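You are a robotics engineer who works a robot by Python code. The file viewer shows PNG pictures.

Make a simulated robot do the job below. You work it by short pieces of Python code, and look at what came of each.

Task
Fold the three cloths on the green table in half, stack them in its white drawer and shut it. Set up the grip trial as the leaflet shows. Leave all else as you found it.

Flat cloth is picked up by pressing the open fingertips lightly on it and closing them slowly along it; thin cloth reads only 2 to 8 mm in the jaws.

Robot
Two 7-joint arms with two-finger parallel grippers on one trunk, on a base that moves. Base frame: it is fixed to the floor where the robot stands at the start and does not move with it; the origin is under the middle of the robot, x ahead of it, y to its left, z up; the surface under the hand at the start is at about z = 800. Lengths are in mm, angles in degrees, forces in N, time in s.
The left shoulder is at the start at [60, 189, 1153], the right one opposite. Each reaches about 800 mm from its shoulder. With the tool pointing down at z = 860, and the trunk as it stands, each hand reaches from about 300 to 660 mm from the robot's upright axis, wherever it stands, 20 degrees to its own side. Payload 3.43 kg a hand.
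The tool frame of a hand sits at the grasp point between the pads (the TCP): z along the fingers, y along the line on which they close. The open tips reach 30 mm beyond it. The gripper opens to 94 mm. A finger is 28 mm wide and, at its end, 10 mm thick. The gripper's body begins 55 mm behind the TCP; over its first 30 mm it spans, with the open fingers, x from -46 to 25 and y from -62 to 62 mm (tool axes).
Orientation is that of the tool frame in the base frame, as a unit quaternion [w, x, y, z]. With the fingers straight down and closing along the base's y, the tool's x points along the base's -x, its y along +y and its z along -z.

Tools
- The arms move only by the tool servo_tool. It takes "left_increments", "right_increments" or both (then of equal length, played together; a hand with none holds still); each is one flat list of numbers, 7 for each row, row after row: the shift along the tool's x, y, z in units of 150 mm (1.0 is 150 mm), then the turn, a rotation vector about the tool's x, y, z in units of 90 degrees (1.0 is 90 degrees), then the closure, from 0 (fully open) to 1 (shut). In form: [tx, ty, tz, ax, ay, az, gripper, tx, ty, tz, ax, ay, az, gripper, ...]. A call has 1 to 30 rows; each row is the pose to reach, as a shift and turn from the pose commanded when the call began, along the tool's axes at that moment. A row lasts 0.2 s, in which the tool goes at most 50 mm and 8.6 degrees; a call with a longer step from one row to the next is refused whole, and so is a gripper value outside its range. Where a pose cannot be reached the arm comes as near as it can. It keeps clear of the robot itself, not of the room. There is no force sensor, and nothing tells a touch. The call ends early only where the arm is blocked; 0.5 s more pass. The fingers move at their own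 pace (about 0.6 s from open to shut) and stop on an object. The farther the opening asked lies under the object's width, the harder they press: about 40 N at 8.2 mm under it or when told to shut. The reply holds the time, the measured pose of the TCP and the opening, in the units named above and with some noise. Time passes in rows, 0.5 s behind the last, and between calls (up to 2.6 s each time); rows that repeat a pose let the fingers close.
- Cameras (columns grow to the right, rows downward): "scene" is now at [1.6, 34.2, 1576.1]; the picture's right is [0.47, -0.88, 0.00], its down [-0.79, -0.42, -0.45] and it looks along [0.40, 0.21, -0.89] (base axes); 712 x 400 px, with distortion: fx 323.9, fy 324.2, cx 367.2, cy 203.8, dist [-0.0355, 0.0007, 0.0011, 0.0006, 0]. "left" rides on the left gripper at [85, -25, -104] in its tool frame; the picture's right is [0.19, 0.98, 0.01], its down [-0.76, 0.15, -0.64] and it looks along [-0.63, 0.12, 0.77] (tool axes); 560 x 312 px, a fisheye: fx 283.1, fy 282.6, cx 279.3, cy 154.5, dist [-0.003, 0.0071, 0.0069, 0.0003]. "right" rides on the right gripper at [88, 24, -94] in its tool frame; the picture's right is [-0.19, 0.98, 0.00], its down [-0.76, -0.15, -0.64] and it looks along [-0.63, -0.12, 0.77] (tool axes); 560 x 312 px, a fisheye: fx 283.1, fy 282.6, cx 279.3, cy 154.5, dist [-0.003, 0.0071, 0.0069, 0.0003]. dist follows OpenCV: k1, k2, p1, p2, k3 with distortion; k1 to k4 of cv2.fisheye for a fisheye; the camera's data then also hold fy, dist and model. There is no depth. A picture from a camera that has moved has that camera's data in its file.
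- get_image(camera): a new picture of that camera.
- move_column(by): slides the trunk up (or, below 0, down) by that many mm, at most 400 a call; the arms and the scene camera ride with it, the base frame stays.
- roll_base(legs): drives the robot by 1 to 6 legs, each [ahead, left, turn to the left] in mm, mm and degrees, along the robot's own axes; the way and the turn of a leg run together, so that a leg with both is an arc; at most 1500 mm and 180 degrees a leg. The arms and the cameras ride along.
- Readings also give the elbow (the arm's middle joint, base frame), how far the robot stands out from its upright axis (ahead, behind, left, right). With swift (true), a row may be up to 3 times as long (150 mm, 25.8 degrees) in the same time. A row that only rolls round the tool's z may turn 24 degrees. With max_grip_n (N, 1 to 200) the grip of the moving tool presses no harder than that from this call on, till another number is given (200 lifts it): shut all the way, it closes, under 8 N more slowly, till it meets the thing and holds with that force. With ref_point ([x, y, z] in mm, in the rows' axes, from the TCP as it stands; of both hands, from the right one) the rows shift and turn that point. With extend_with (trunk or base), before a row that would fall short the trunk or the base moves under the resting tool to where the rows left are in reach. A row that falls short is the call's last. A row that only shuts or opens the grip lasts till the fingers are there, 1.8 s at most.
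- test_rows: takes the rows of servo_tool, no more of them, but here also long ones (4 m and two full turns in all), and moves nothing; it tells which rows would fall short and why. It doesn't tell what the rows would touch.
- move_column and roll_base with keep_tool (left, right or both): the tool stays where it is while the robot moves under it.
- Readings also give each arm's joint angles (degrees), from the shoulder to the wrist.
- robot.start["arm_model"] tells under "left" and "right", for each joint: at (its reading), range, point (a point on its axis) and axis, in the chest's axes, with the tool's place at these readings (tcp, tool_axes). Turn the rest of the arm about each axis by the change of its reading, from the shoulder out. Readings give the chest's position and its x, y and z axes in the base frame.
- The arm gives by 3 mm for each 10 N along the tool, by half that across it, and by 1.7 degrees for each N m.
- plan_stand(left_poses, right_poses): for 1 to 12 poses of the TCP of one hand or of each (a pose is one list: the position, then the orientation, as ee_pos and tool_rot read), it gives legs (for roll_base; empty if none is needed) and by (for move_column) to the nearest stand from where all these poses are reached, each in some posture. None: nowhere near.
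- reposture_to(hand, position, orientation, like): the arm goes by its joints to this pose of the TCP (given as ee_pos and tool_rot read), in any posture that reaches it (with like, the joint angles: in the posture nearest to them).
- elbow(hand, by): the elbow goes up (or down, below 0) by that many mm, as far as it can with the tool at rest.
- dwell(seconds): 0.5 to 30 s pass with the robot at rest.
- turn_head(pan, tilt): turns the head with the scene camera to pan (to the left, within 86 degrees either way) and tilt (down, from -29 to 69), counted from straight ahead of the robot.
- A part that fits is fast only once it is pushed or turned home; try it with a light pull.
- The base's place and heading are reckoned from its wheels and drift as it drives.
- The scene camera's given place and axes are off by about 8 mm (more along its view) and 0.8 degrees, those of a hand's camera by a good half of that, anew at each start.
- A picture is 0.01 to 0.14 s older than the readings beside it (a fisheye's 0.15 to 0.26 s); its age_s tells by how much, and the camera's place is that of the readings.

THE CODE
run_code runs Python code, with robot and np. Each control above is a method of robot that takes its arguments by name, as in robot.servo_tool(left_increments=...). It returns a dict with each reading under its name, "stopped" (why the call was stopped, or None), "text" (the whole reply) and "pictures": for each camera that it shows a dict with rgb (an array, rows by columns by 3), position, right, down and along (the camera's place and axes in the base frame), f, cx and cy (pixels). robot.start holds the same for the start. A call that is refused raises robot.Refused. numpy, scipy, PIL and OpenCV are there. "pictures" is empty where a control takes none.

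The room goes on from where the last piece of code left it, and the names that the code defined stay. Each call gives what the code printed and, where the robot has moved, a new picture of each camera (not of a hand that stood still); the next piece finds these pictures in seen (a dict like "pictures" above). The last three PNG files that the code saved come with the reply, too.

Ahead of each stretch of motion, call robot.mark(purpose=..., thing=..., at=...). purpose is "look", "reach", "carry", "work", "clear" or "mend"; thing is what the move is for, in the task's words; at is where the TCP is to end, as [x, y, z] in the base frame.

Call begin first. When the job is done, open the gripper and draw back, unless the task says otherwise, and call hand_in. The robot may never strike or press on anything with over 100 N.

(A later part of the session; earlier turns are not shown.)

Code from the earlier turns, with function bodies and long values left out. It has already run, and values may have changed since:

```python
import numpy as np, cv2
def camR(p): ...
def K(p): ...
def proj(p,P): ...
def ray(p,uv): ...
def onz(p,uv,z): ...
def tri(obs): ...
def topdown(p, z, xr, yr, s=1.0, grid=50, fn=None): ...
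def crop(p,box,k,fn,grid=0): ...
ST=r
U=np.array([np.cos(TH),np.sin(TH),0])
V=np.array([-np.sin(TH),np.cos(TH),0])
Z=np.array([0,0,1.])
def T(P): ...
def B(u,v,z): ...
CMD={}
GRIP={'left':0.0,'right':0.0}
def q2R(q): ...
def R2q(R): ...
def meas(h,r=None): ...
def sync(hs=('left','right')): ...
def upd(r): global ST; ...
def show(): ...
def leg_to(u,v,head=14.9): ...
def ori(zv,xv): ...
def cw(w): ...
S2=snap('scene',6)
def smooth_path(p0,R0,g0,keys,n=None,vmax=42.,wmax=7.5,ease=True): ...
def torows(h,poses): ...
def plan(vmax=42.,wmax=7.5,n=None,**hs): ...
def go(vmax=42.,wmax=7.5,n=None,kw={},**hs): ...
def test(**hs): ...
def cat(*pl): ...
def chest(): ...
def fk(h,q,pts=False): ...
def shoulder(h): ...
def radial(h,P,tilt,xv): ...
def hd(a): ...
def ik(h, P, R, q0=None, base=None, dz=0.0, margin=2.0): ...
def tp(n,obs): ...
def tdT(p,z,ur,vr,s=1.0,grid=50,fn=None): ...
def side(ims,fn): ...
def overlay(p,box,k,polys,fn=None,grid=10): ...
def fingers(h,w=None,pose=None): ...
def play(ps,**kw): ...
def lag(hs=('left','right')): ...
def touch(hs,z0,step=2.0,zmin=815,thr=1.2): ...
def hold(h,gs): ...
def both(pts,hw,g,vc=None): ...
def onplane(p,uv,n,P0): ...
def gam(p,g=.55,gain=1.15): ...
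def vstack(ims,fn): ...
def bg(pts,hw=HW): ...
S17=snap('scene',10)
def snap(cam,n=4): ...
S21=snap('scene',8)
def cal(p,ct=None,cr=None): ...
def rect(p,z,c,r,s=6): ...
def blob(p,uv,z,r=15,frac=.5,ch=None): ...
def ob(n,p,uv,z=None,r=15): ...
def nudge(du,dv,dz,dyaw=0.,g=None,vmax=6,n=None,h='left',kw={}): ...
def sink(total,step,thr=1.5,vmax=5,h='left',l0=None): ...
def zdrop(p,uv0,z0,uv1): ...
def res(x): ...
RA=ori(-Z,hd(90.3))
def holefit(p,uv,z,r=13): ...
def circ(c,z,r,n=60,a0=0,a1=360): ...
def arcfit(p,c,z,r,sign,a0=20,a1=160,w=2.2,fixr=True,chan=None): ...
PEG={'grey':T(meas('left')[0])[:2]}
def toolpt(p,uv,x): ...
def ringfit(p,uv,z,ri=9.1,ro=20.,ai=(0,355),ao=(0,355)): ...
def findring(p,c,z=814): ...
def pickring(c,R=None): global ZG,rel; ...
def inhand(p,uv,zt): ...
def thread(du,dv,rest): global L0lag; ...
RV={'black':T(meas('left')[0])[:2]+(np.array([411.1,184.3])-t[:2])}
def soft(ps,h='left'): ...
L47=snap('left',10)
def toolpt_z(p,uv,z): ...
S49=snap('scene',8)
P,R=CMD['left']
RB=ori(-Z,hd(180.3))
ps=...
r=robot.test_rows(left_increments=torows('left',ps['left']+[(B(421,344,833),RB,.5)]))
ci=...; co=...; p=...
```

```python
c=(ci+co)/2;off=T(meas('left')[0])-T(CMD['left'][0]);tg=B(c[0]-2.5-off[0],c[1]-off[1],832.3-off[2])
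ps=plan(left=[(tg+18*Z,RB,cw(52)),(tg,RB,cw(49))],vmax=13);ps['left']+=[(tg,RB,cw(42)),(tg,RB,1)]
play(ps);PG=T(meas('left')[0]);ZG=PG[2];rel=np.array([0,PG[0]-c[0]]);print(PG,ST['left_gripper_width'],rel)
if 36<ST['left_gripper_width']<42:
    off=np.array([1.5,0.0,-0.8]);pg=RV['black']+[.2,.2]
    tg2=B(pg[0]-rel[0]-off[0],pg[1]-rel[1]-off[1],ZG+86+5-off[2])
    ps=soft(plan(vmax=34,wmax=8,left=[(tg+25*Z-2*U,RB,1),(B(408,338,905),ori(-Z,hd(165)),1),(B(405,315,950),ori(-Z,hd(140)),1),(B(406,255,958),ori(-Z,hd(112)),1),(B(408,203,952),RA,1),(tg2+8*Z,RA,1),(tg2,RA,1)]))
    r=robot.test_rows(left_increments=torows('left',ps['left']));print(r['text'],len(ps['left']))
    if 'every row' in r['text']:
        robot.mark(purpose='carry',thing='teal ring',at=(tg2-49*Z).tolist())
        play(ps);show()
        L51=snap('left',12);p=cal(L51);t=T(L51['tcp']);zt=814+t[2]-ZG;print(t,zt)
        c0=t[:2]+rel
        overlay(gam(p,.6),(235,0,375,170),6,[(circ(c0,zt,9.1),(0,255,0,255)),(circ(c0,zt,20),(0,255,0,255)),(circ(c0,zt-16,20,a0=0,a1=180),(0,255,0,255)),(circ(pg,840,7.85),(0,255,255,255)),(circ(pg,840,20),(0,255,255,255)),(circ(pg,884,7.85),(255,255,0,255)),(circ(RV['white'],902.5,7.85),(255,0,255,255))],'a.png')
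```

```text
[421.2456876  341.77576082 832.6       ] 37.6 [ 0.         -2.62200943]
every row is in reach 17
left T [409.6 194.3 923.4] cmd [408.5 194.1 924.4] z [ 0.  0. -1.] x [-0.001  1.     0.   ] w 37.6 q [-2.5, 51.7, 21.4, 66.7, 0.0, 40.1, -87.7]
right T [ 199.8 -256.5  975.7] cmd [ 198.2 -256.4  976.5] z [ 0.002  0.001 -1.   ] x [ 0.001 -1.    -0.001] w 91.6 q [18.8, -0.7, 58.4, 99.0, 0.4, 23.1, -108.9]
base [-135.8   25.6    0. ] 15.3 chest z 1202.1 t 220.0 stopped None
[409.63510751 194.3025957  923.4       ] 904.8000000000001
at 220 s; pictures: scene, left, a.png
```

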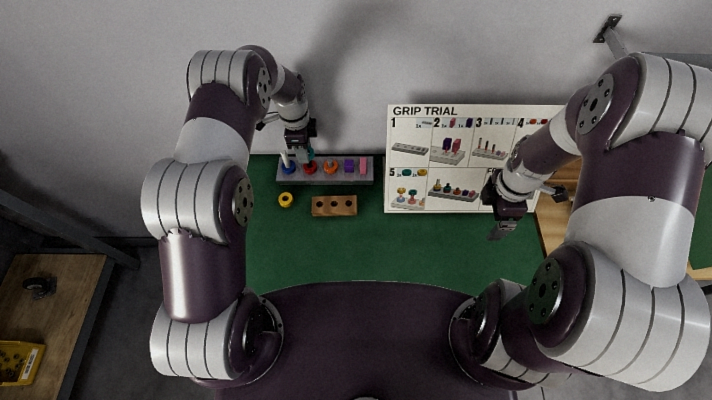

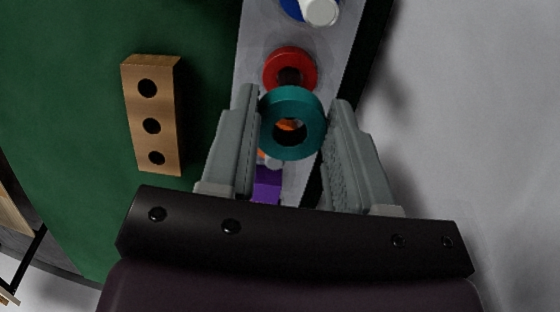

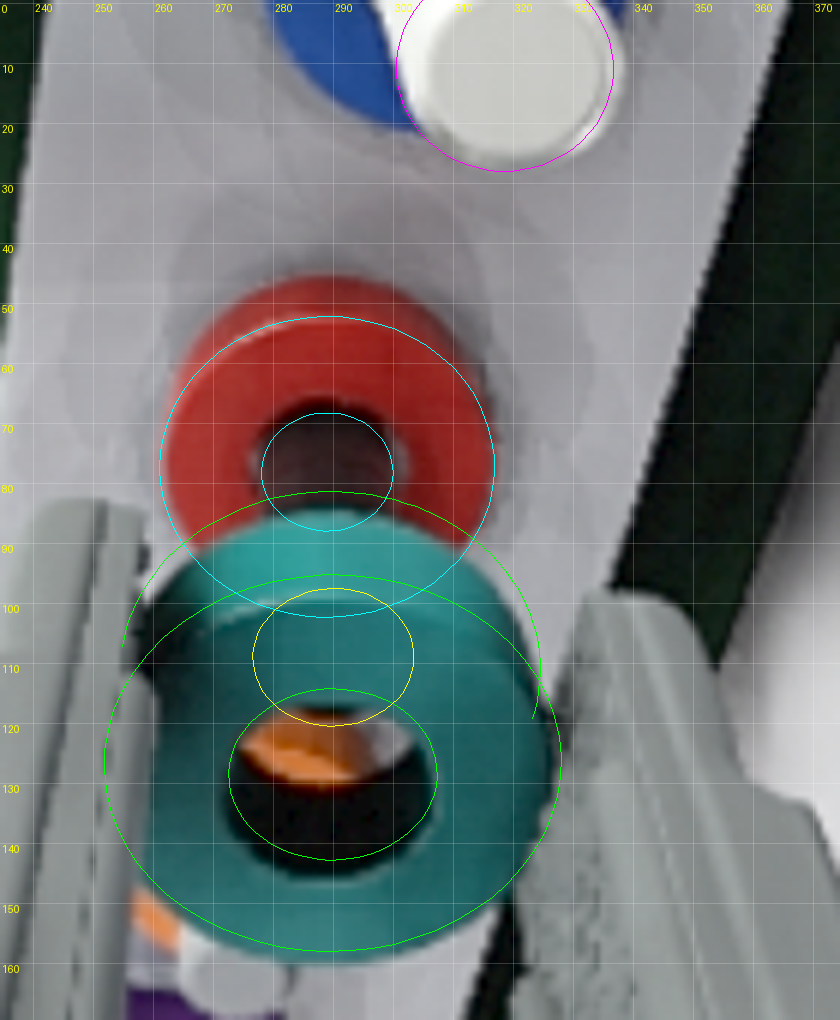

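```python
ok=thread(0.7,1.7,42);print(ok);show()
if ok:
    P,R=CMD['left']
    robot.mark(purpose='clear',thing='teal ring',at=(P+48*Z).tolist())
    play({'left':[(P,R,cw(42)),(P,R,cw(50)),(P+8*Z,R,cw(50)),(P+30*Z,R,cw(50)),(P+48*Z,R,cw(50))]})
    robot.mark(purpose='reach',thing='yellow ring',at=B(317.5,258,833).tolist())
    play(soft(plan(vmax=32,left=[(B(350,202,926),RA,cw(52)),(B(322,243,895),RA,cw(54)),(B(316.5,256,870),RA,cw(54)),(B(316.2,257.5,861),RA,cw(54))])));show()
    L52=snap('left',10);p=cal(L52)
    ci,co,e,e2=findring(p,(317.5,258));print('yellow',ci,co,e,e2,T(L52['tcp']))
    overlay(gam(p,.8),(200,0,560,220),3,[(circ(ci,814,9.1),(0,255,0,255)),(circ(co,814,20),(0,255,0,255))],'a.png')
```

```text
[ 0.1  0.7 -0.3]
down 40.8 z 874.8 lag [0.  0.3 0.2] 37.6
rest 42.2
True
left T [410.4 196.3 874.8] cmd [409.2 195.8 875.6] z [ 0.  0. -1.] x [-0.004  1.     0.   ] w 37.6 q [-2.3, 58.8, 21.9, 62.4, -0.1, 36.8, -87.9]
right T [ 199.9 -256.5  975.7] cmd [ 198.2 -256.4  976.5] z [ 0.002  0.001 -1.   ] x [ 0.001 -1.    -0.001] w 91.6 q [18.8, -0.7, 58.4, 99.0, 0.4, 23.1, -108.9]
base [-135.8   25.6    0. ] 15.3 chest z 1202.2 t 222.9 stopped None
left T [317.1 258.5 859.6] cmd [316.2 257.5 861. ] z [-0.002  0.003 -1.   ] x [-0.004  1.     0.003] w 53.6 q [6.2, 45.2, 34.2, 81.1, -0.6, 19.5, -95.8]
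right T [ 199.9 -256.3  975.7] cmd [ 198.2 -256.4  976.5] z [ 0.002  0.001 -1.   ] x [ 0.001 -1.    -0.001] w 91.6 q [18.8, -0.7, 58.4, 99.0, 0.4, 23.1, -108.9]
base [-135.8   25.6    0. ] 15.3 chest z 1202.1 t 227.4 stopped None
yellow [315.87162584 256.98131479] [315.5646164 257.0229297] 0.31 0.19 [317.14406669 258.54516233 859.6       ]
at 227 s; pictures: scene, left, a.png
```

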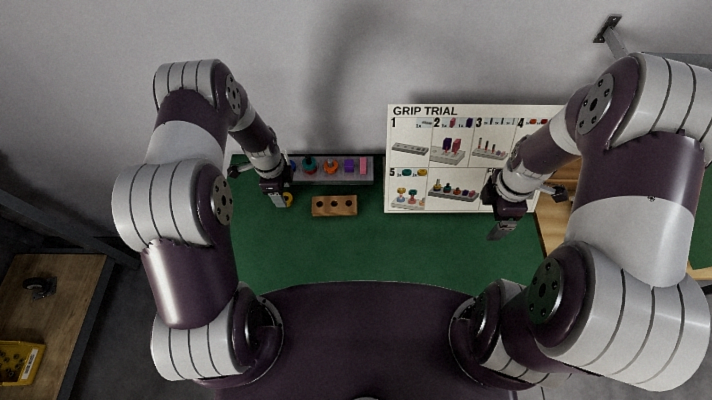

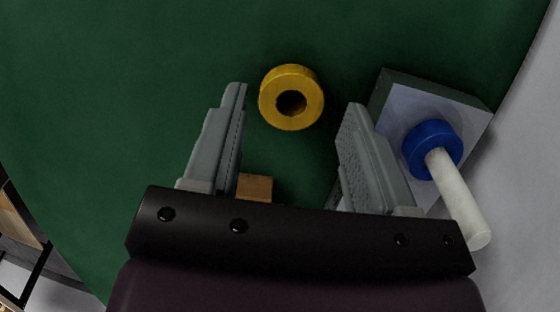

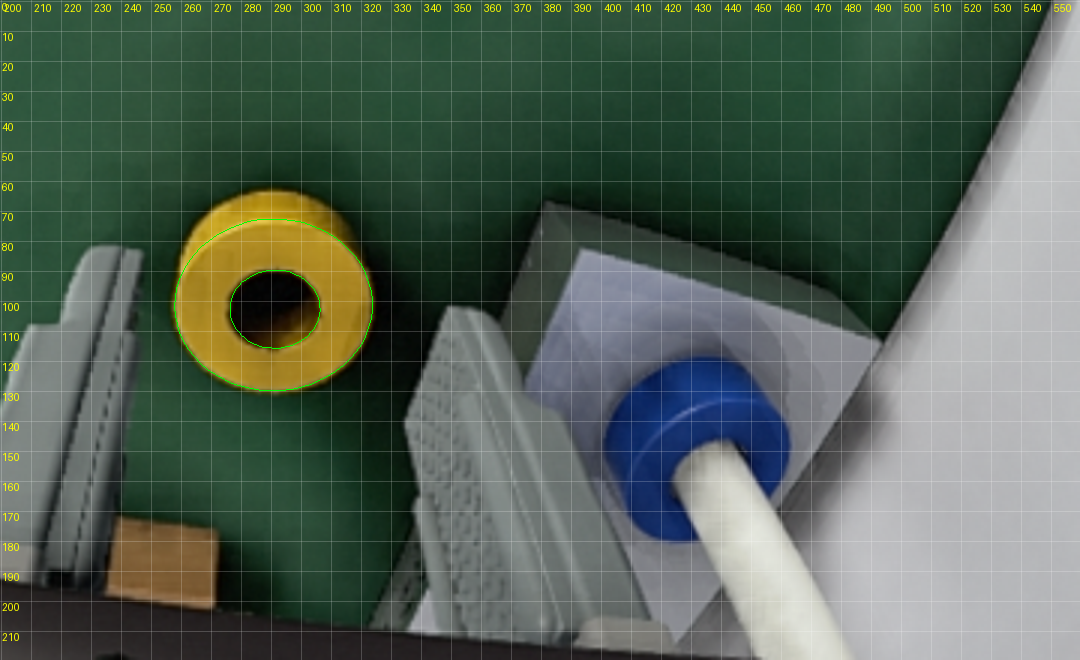

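```python
tg,ok=pickring((ci+co)/2)
if ok:
    rel=rel+[0,-1.4];off=np.array([1.5,0.5,-0.8]);pg=RV['white']+[.5,-.2]
    tg2=B(pg[0]-rel[0]-off[0],pg[1]-rel[1]-off[1],ZG+106+5-off[2])
    ps=soft(plan(vmax=30,left=[(tg+30*Z,RA,1),(B(326,256,920),RA,1),(B(350,255,950),RA,1),(B(392,255,955),RA,1),(tg2+5*Z,RA,1),(tg2,RA,1)]))
    robot.mark(purpose='carry',thing='yellow ring',at=(tg2-69*Z).tolist())
    play(ps);show()
    L53=snap('left',12);p=cal(L53);t=T(L53['tcp']);zt=814+t[2]-ZG;print(t,zt)
    c0=t[:2]+rel
    overlay(gam(p,.7),(235,25,375,170),6,[(circ(c0,zt,9.1),(0,255,0,255)),(circ(c0,zt,20),(0,255,0,255)),(circ(c0,zt-16,20,a0=0,a1=180),(0,255,0,255)),(circ(pg,840,7.85),(0,255,255,255)),(circ(pg,840,20),(0,255,255,255)),(circ(pg,904,7.85),(255,0,0,255))],'a.png')
```

```text
grip [316.2 256.5 833.1] 37.6 [0.         0.48013417]
left T [410.  254.7 943.5] cmd [408.3 254.1 944.9] z [-0.001  0.002 -1.   ] x [-0.001  1.     0.002] w 37.6 q [4.5, 49.4, 21.1, 67.2, -0.2, 42.4, -94.6]
right T [ 199.8 -256.3  975.7] cmd [ 198.2 -256.4  976.5] z [ 0.002  0.001 -1.   ] x [ 0.001 -1.    -0.001] w 91.6 q [18.8, -0.7, 58.4, 99.0, 0.4, 23.1, -108.9]
base [-135.8   25.6    0. ] 15.3 chest z 1202.1 t 231.7 stopped None
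[409.9884595  254.74401479 943.5       ] 924.4
at 232 s; pictures: scene, left, a.png
```

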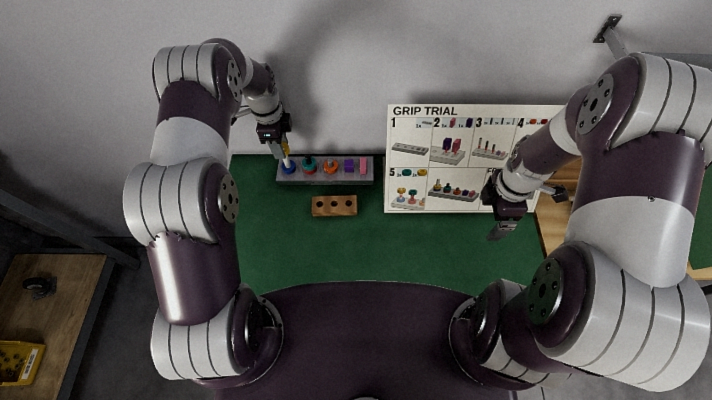

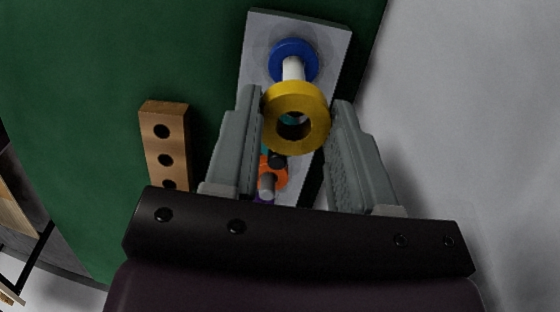

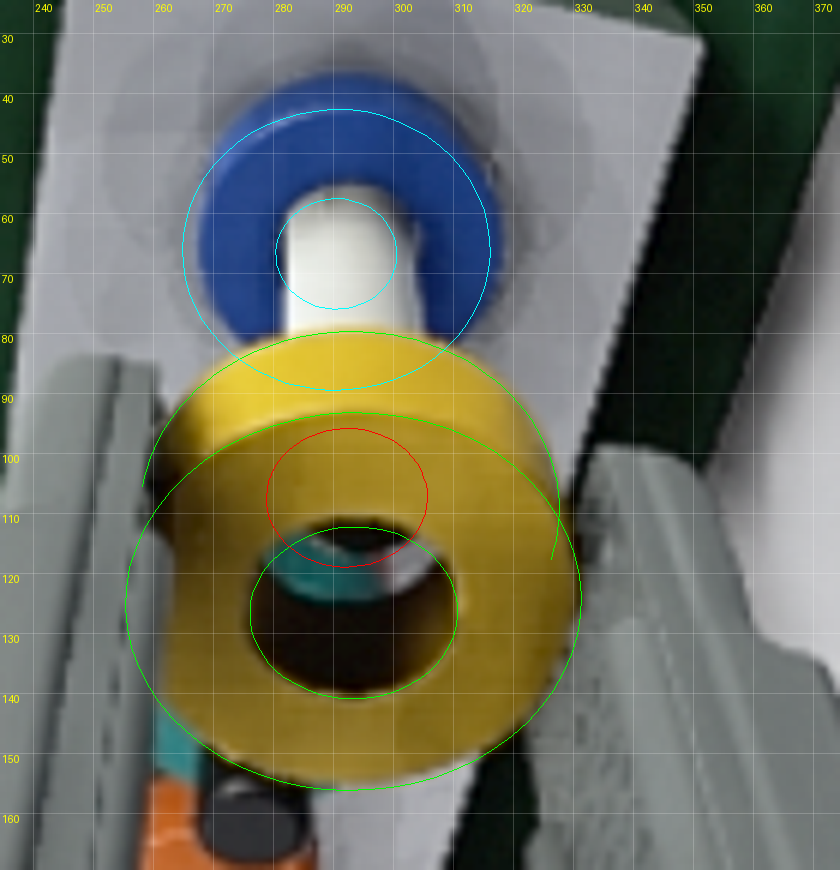

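```python
print(T(CMD['left'][0]), GRIP, ZG)
p=robot.get_image(camera='left')
print(p.keys())
pp=p['pictures']['left']
from PIL import Image
Image.fromarray(pp['rgb']).crop((200,50,400,200)).resize((1200,900),Image.BICUBIC).save('a.png')
Image.fromarray(pp['rgb']).resize((1120,624),Image.BICUBIC).save('b.png')
```

```text
[408.2724697  254.13271255 944.9       ] {'left': 1.0, 'right': 0.0} 833.1
dict_keys(['stopped', 'text', 'taken', 'pictures'])
at 232 s; pictures: a.png, b.png
```

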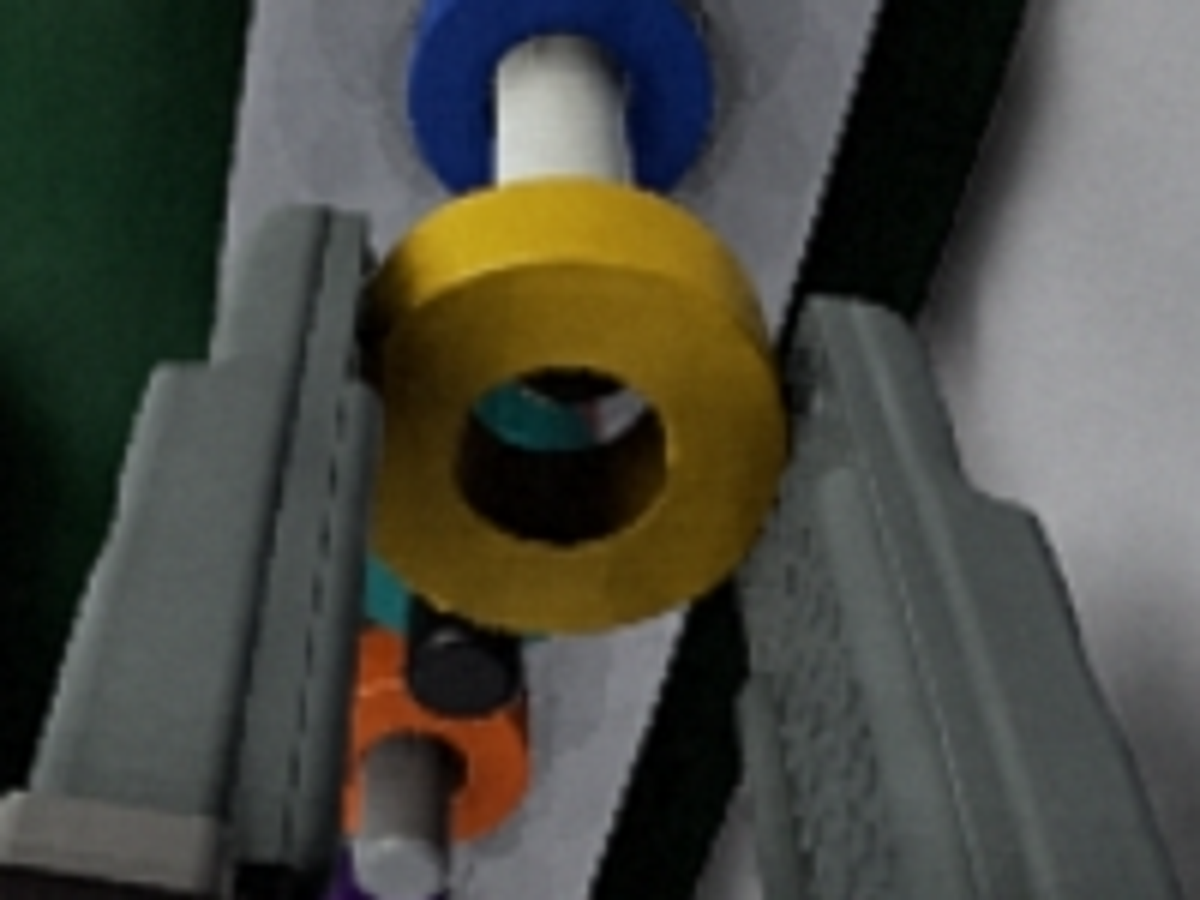

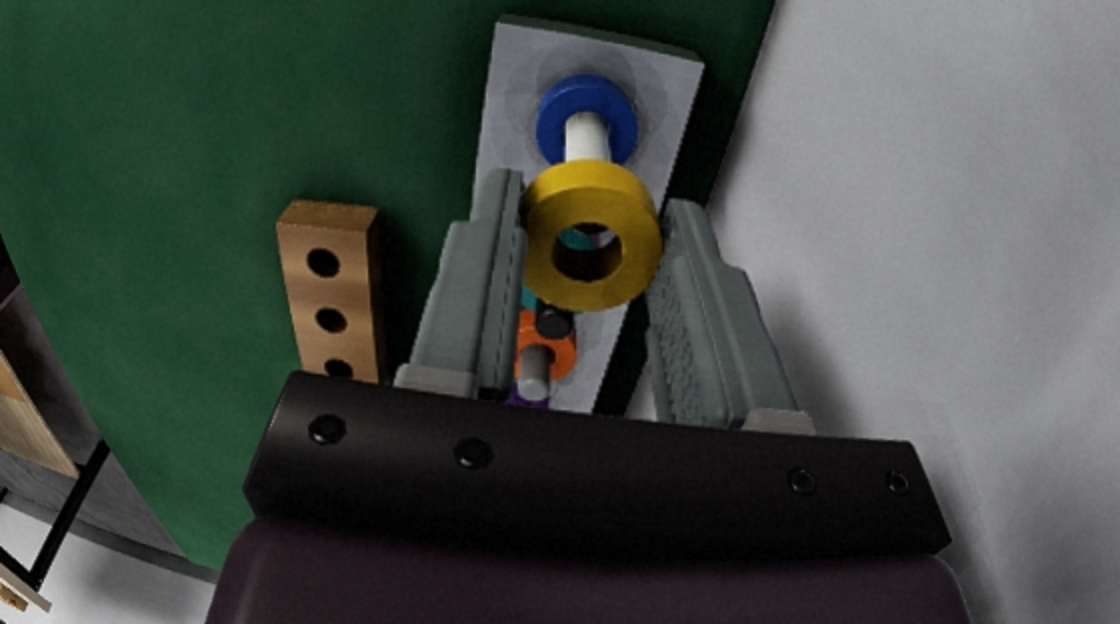

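```python
print(T(meas('left')[0]))
print(PEG)
```

```text
[409.9884595  254.74401479 943.5       ]
{'grey': array([411.09471051, 128.61873498]), 'black': array([410.80352804, 189.74904835]), 'white': array([410.39450771, 254.32553557])}
at 232 s; pictures: none, as the robot has not moved
```

```python
L54=snap('left',6);p=cal(L54)
print(T(p['tcp']),p['w'])
import pprint
names=[k for k in globals() if k.startswith('L') and k[1:].isdigit()]
print(names)
for pg_ in [(411.7,254.3)]:
    zt=943.5-833.1+798+14
    print('zt',zt)
    polys=[(circ(pg_,838,20),(255,0,0,255)),(circ(pg_,838,8),(255,0,0,255)),(circ(pg_,904,8),(0,255,0,255)),(circ(pg_,824,20),(255,0,255,255))]
    overlay(p,(250,25,340,165),8,polys,'a.png')
print(RV)
```

```text
[409.9884595  254.74401479 943.5       ] 37.6
['L0', 'L2', 'L3', 'L5', 'L6', 'L7', 'L9', 'L10', 'L11', 'L12', 'L13', 'L14', 'L15', 'L16', 'L17', 'L18', 'L19', 'L21', 'L22', 'L23', 'L24', 'L25', 'L26', 'L27', 'L28', 'L29', 'L30', 'L31', 'L32', 'L33', 'L34', 'L35', 'L36', 'L37', 'L38', 'L39', 'L40', 'L41', 'L42', 'L43', 'L44', 'L45', 'L46', 'L47', 'L48', 'L50', 'L51', 'L52', 'L53', 'L54']
zt 922.4
{'black': array([409.84652164, 191.25620529]), 'white': array([409.2724697 , 253.91284672])}
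at 232 s; pictures: a.png
```

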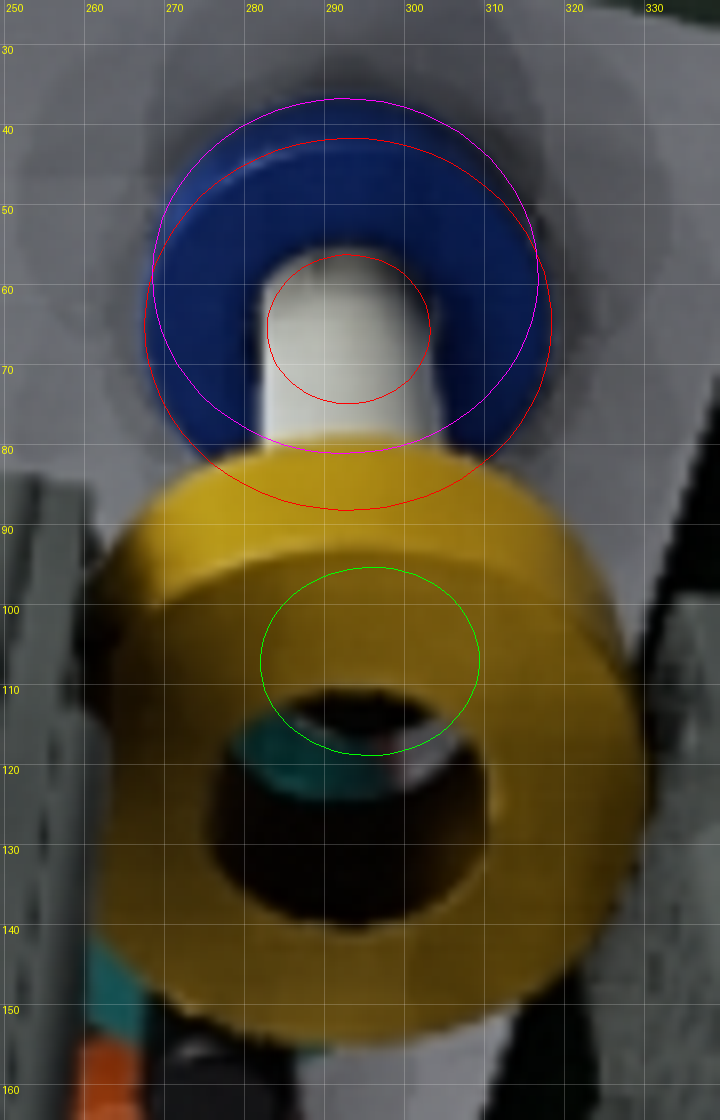

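```python
print(T(onz(p,(293.0,125.6),922.4)))
rc=T(onz(p,(293.0,125.6),922.4))[:2]
pg_=(411.2,255.3)
polys=[(circ(pg_,838,8),(255,0,0,255)),(circ(pg_,903,8),(0,255,0,255)),(circ(rc,922.4,9.1),(255,255,255,255)),(circ(rc,908.4,9.1),(0,255,255,255)),(circ(rc,922.4,19.5),(255,255,255,255))]
pgm=dict(p);pgm['rgb']=(255*(p['rgb']/255.)**0.55).astype(np.uint8)
overlay(pgm,(250,25,340,165),8,polys,'a.png')
```

```text
[409.85802413 253.41297534 922.4       ]
at 232 s; pictures: a.png
```

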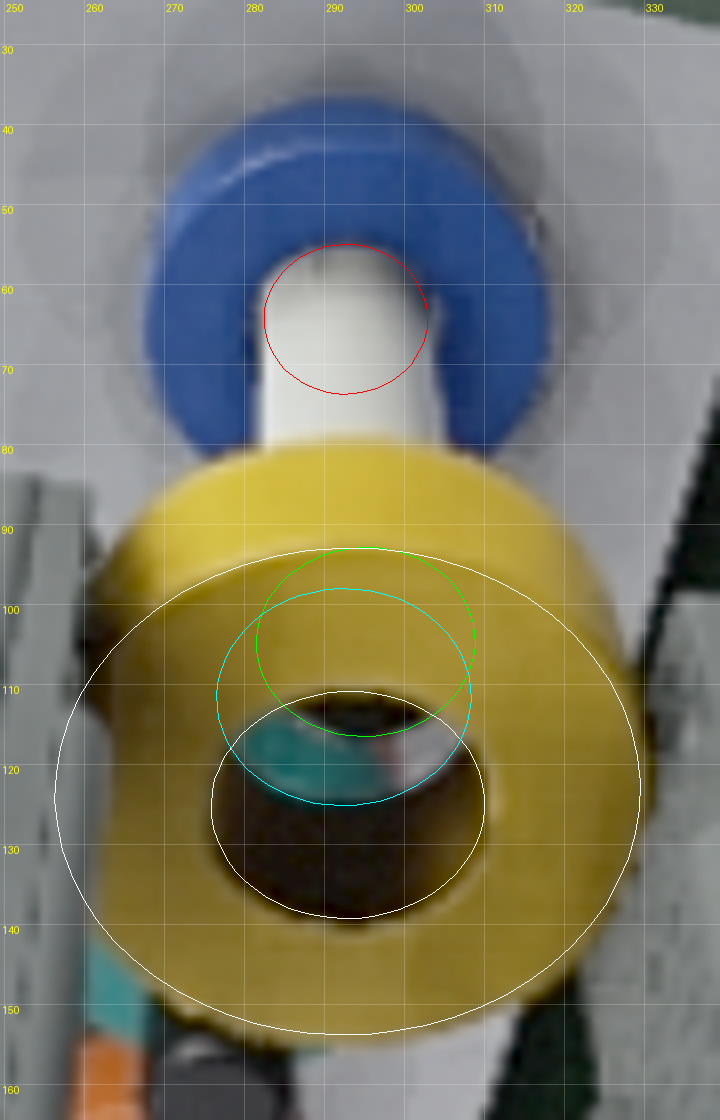

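```python
robot.mark(purpose='carry',thing='yellow ring onto the white peg',at=B(411,255,ZG+42).tolist())
ok=thread(0.9,0.2,42)
print(ok,T(meas('left')[0]),ST['left_gripper_width'],ST['stopped'])
```

```text
[-1.   0.4 -0.5]
down 60.199999999999974 z 875.6 lag [-1.   0.2  0.3] 37.6
rest 42.5
True [409.89803741 255.18199178 875.6       ] 37.6 None
at 235 s; pictures: scene, left
```

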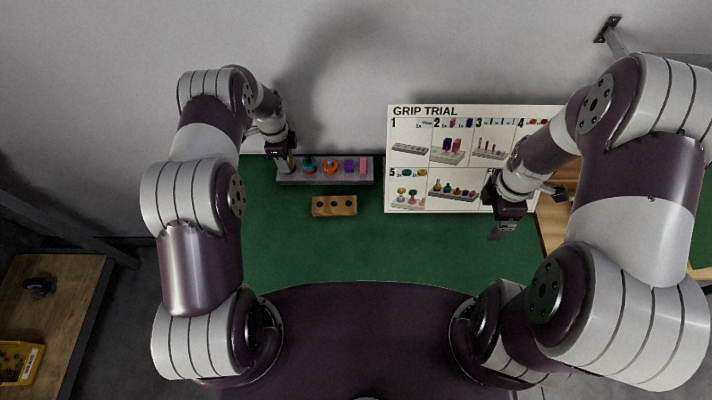

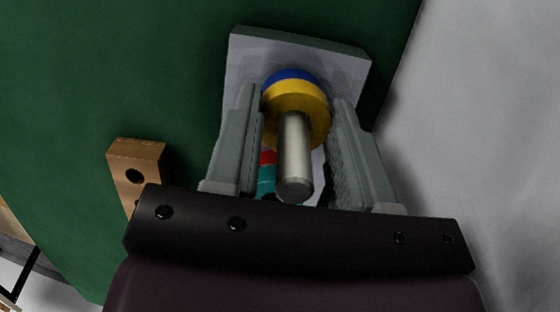

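```python
P,R=CMD['left']
end=B(250,300,975)
robot.mark(purpose='clear',thing='yellow ring on the white peg',at=end.tolist())
c=cw(50)
rows=[(P,R,cw(42)),(P,R,c),(P+8*Z,R,c),(P+30*Z,R,c),(P+54*Z,R,c),(P+76*Z,R,c)]
P1=P+90*Z-8*U
rows.append((P1,R,c))
for s,g in ((0.15,0.8),(0.38,0.55),(0.62,0.3),(0.83,0.1),(0.95,0.0),(1.0,0.0)):
    q=P1+(end-P1)*s
    q[2]=P1[2]+(end[2]-P1[2])*min(1,s*2)
    rows.append((q,R,c*g))
print([T(r[0]).round(0).tolist() for r in rows])
play({'left':rows})
print(T(meas('left')[0]),ST['left_gripper_width'],ST['stopped'])
```

```text
[[409.0, 254.0, 877.0], [409.0, 254.0, 877.0], [409.0, 254.0, 885.0], [409.0, 254.0, 907.0], [409.0, 254.0, 931.0], [409.0, 254.0, 953.0], [401.0, 254.0, 967.0], [378.0, 261.0, 969.0], [344.0, 272.0, 973.0], [307.0, 283.0, 975.0], [276.0, 292.0, 975.0], [258.0, 298.0, 975.0], [250.0, 300.0, 975.0]]
[251.20410044 301.23592071 973.9       ] 93.9 None
at 239 s; pictures: scene, left
```

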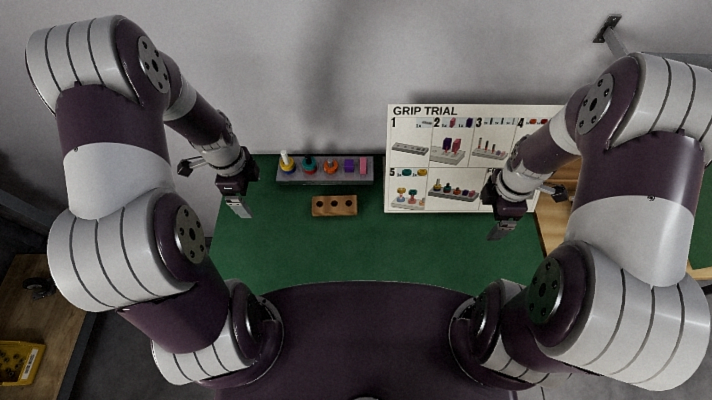

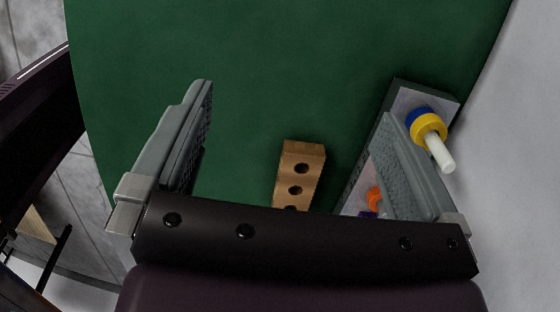

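```python
S=snap('scene',8)
I=Image.fromarray(np.clip(S['rgb'],0,255).astype(np.uint8))
I.crop((260,95,570,225)).resize((1550,650),Image.LANCZOS).save('a.png')
Rr=snap('right',6)
Image.fromarray(np.clip(Rr['rgb'],0,255).astype(np.uint8)).resize((1400,780),Image.LANCZOS).save('b.png')
Ll=snap('left',6)
Image.fromarray(np.clip(Ll['rgb'],0,255).astype(np.uint8)).crop((260,50,500,240)).resize((1200,950),Image.LANCZOS).save('c.png')
print(ST['text'] if 'text' in ST else ST)
```

```text
time_s: 238.6
left_ee_pos: [481.3, 562.7, 973.9]
left_tool_rot: [-0.001, 0.608, 0.794, 0.0]
left_gripper_width: 93.9
left_joint angles: [14.7, 19.3, 35.7, 101.7, -0.2, 23.1, -104.7]
left_elbow: [360.1, 493.1, 1415.1]
right_ee_pos: [575.0, 10.8, 975.7]
right_tool_rot: [-0.001, 0.793, -0.609, 0.0]
right_gripper_width: 91.6
right_joint angles: [18.7, -0.6, 58.4, 98.9, 0.4, 23.2, -108.8]
right_elbow: [435.0, 18.0, 1416.0]
left joints allow a turn about the tool's z of: [60.0, -270.0]
trunk travel left (down, up): [-774.0, 216.0]
robot x, y, heading: [178.2, 196.8, 15.3]
stands out: [450.0, 250.0, 380.0, 380.0]
chest position: [177.5, 194.5, 1202.1]
chest axes: [[0.9648, 0.2628, -0.0012], [-0.2628, 0.9648, 0.0], [0.0012, 0.0004, 1.0]]
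head pan, tilt: [0.0, 62.1]
at 239 s; pictures: a.png, b.png, c.png
```

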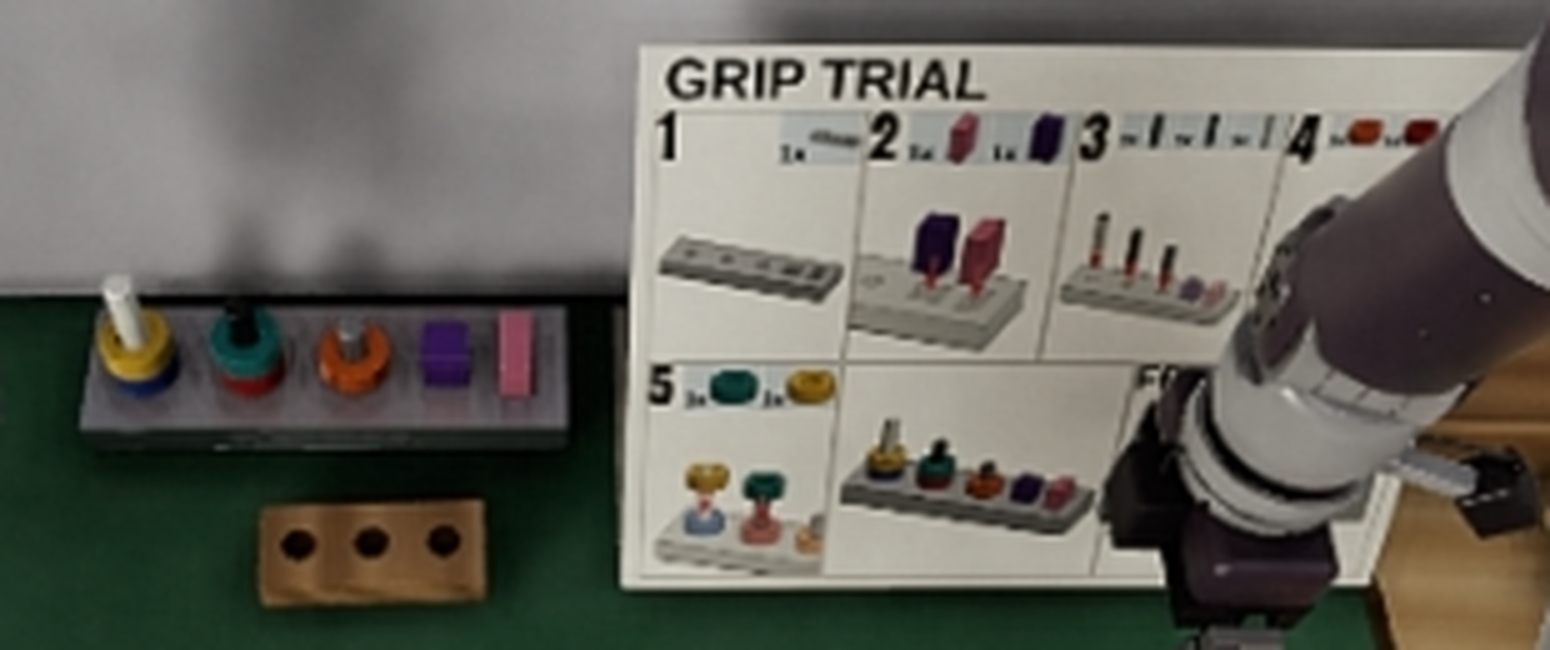

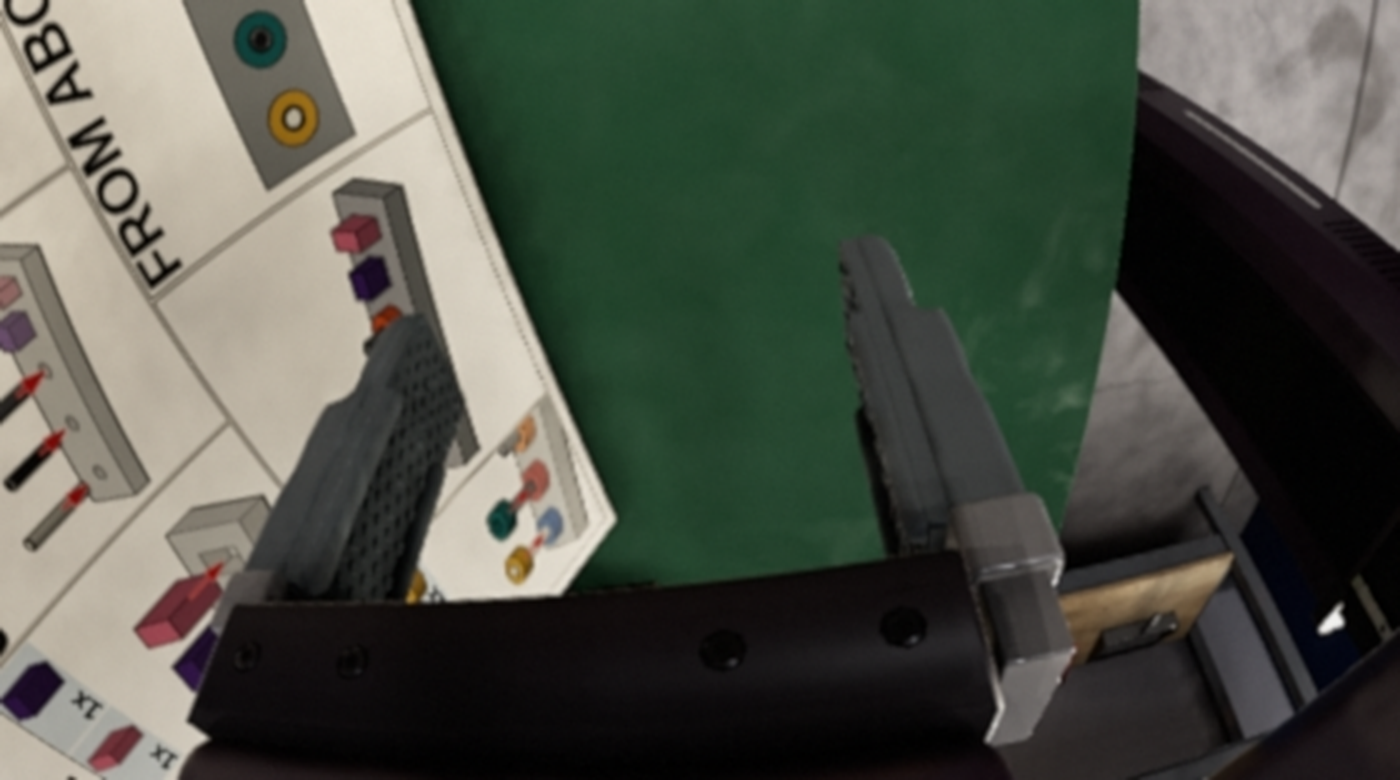

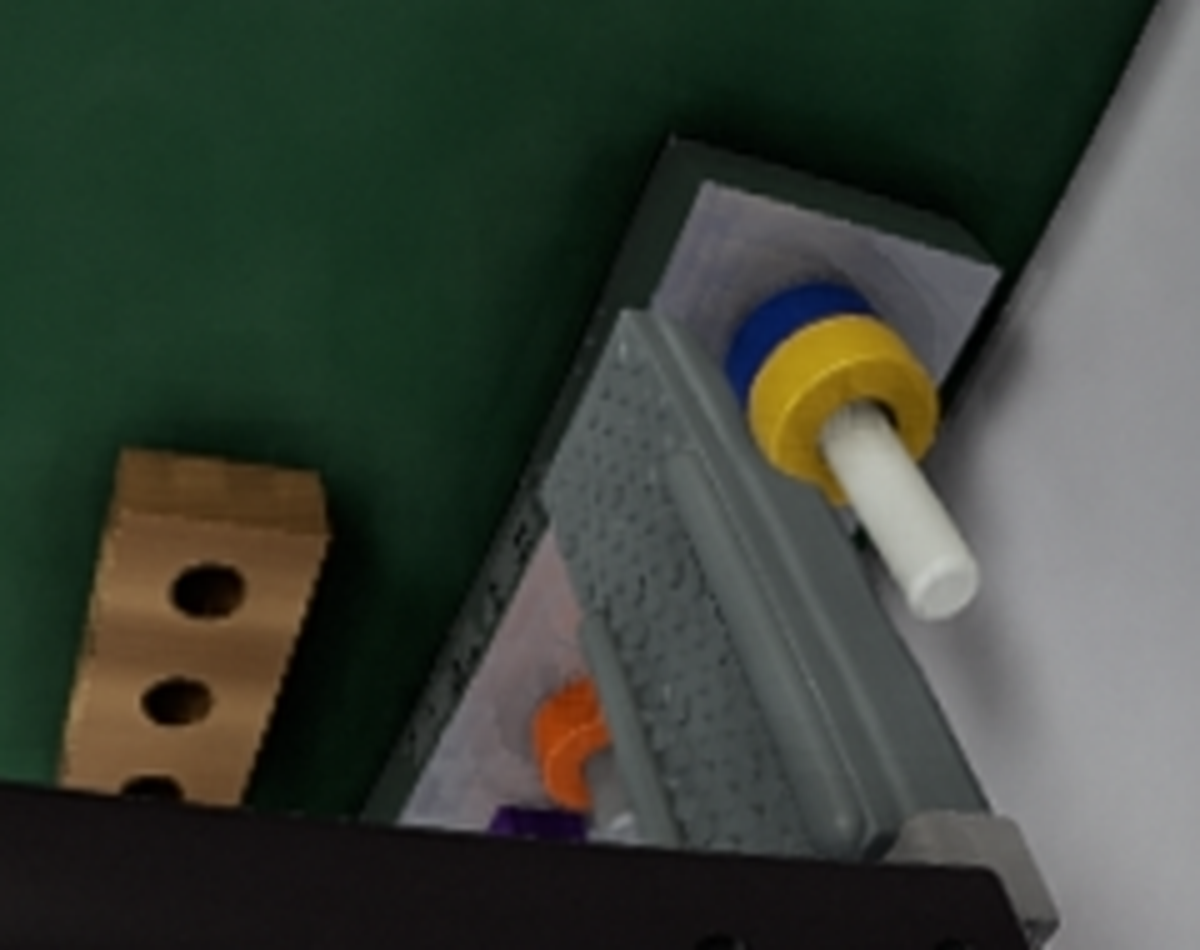

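```python
import cv2
def topview(p,z=800,u0=-50,u1=520,v0=-520,v1=480,s=1.0):
    uu,vv=np.meshgrid(np.arange(u1,u0,-s),np.arange(v1,v0,-s),indexing='ij')
    O=B(0,0,z)
    P=O[None,None,:]+uu[...,None]*U+vv[...,None]*V
    uv=proj(p,P).astype(np.float32)
    return cv2.remap(np.clip(p['rgb'],0,255).astype(np.uint8),uv[...,0],uv[...,1],cv2.INTER_CUBIC)
s0=dict(robot.start['pictures']['scene'])
print({k:v for k,v in s0.items() if k!='rgb'})
for k in ('dist','model','fy'):
    s0.setdefault(k,S[k])
for k in ('position','right','down','along'): s0[k]=np.array(s0[k],float)
Image.fromarray(np.vstack([topview(s0),topview(S)])).save('a.png')
```

```text
{'position': array([   1.6,   34.2, 1576.1]), 'right': array([ 4.748e-01, -8.801e-01,  5.000e-04]), 'down': array([-0.7861, -0.4244, -0.4495]), 'along': array([ 0.3958,  0.213 , -0.8933]), 'f': 323.9, 'cx': 367.2, 'cy': 203.8, 'fy': 324.2, 'dist': array([-0.0355,  0.0007,  0.0011,  0.0006,  0.    ]), 'model': 'radial', 'age_s': 0.093}
at 239 s; pictures: a.png
```

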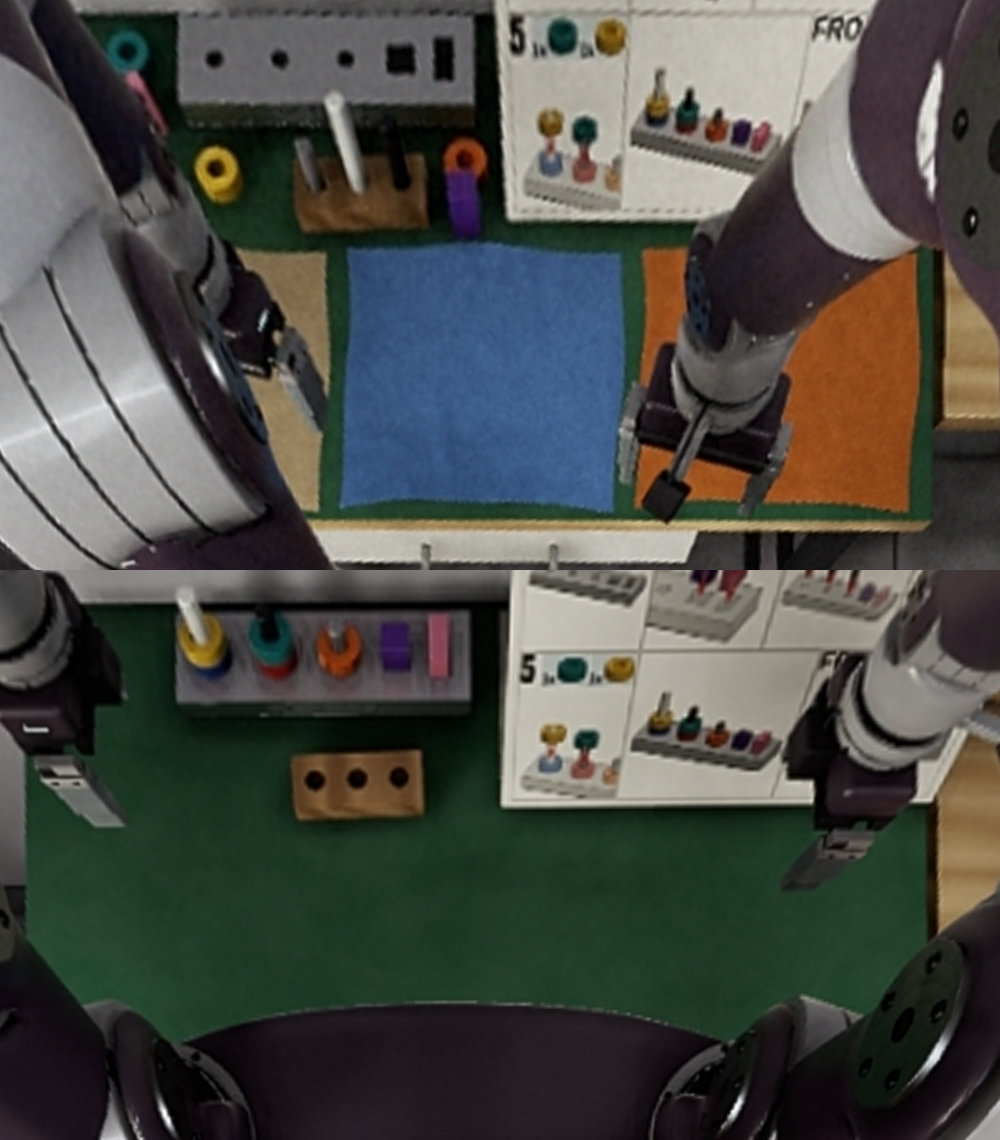

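Request:
hand_in()

```text
Handed in.
```

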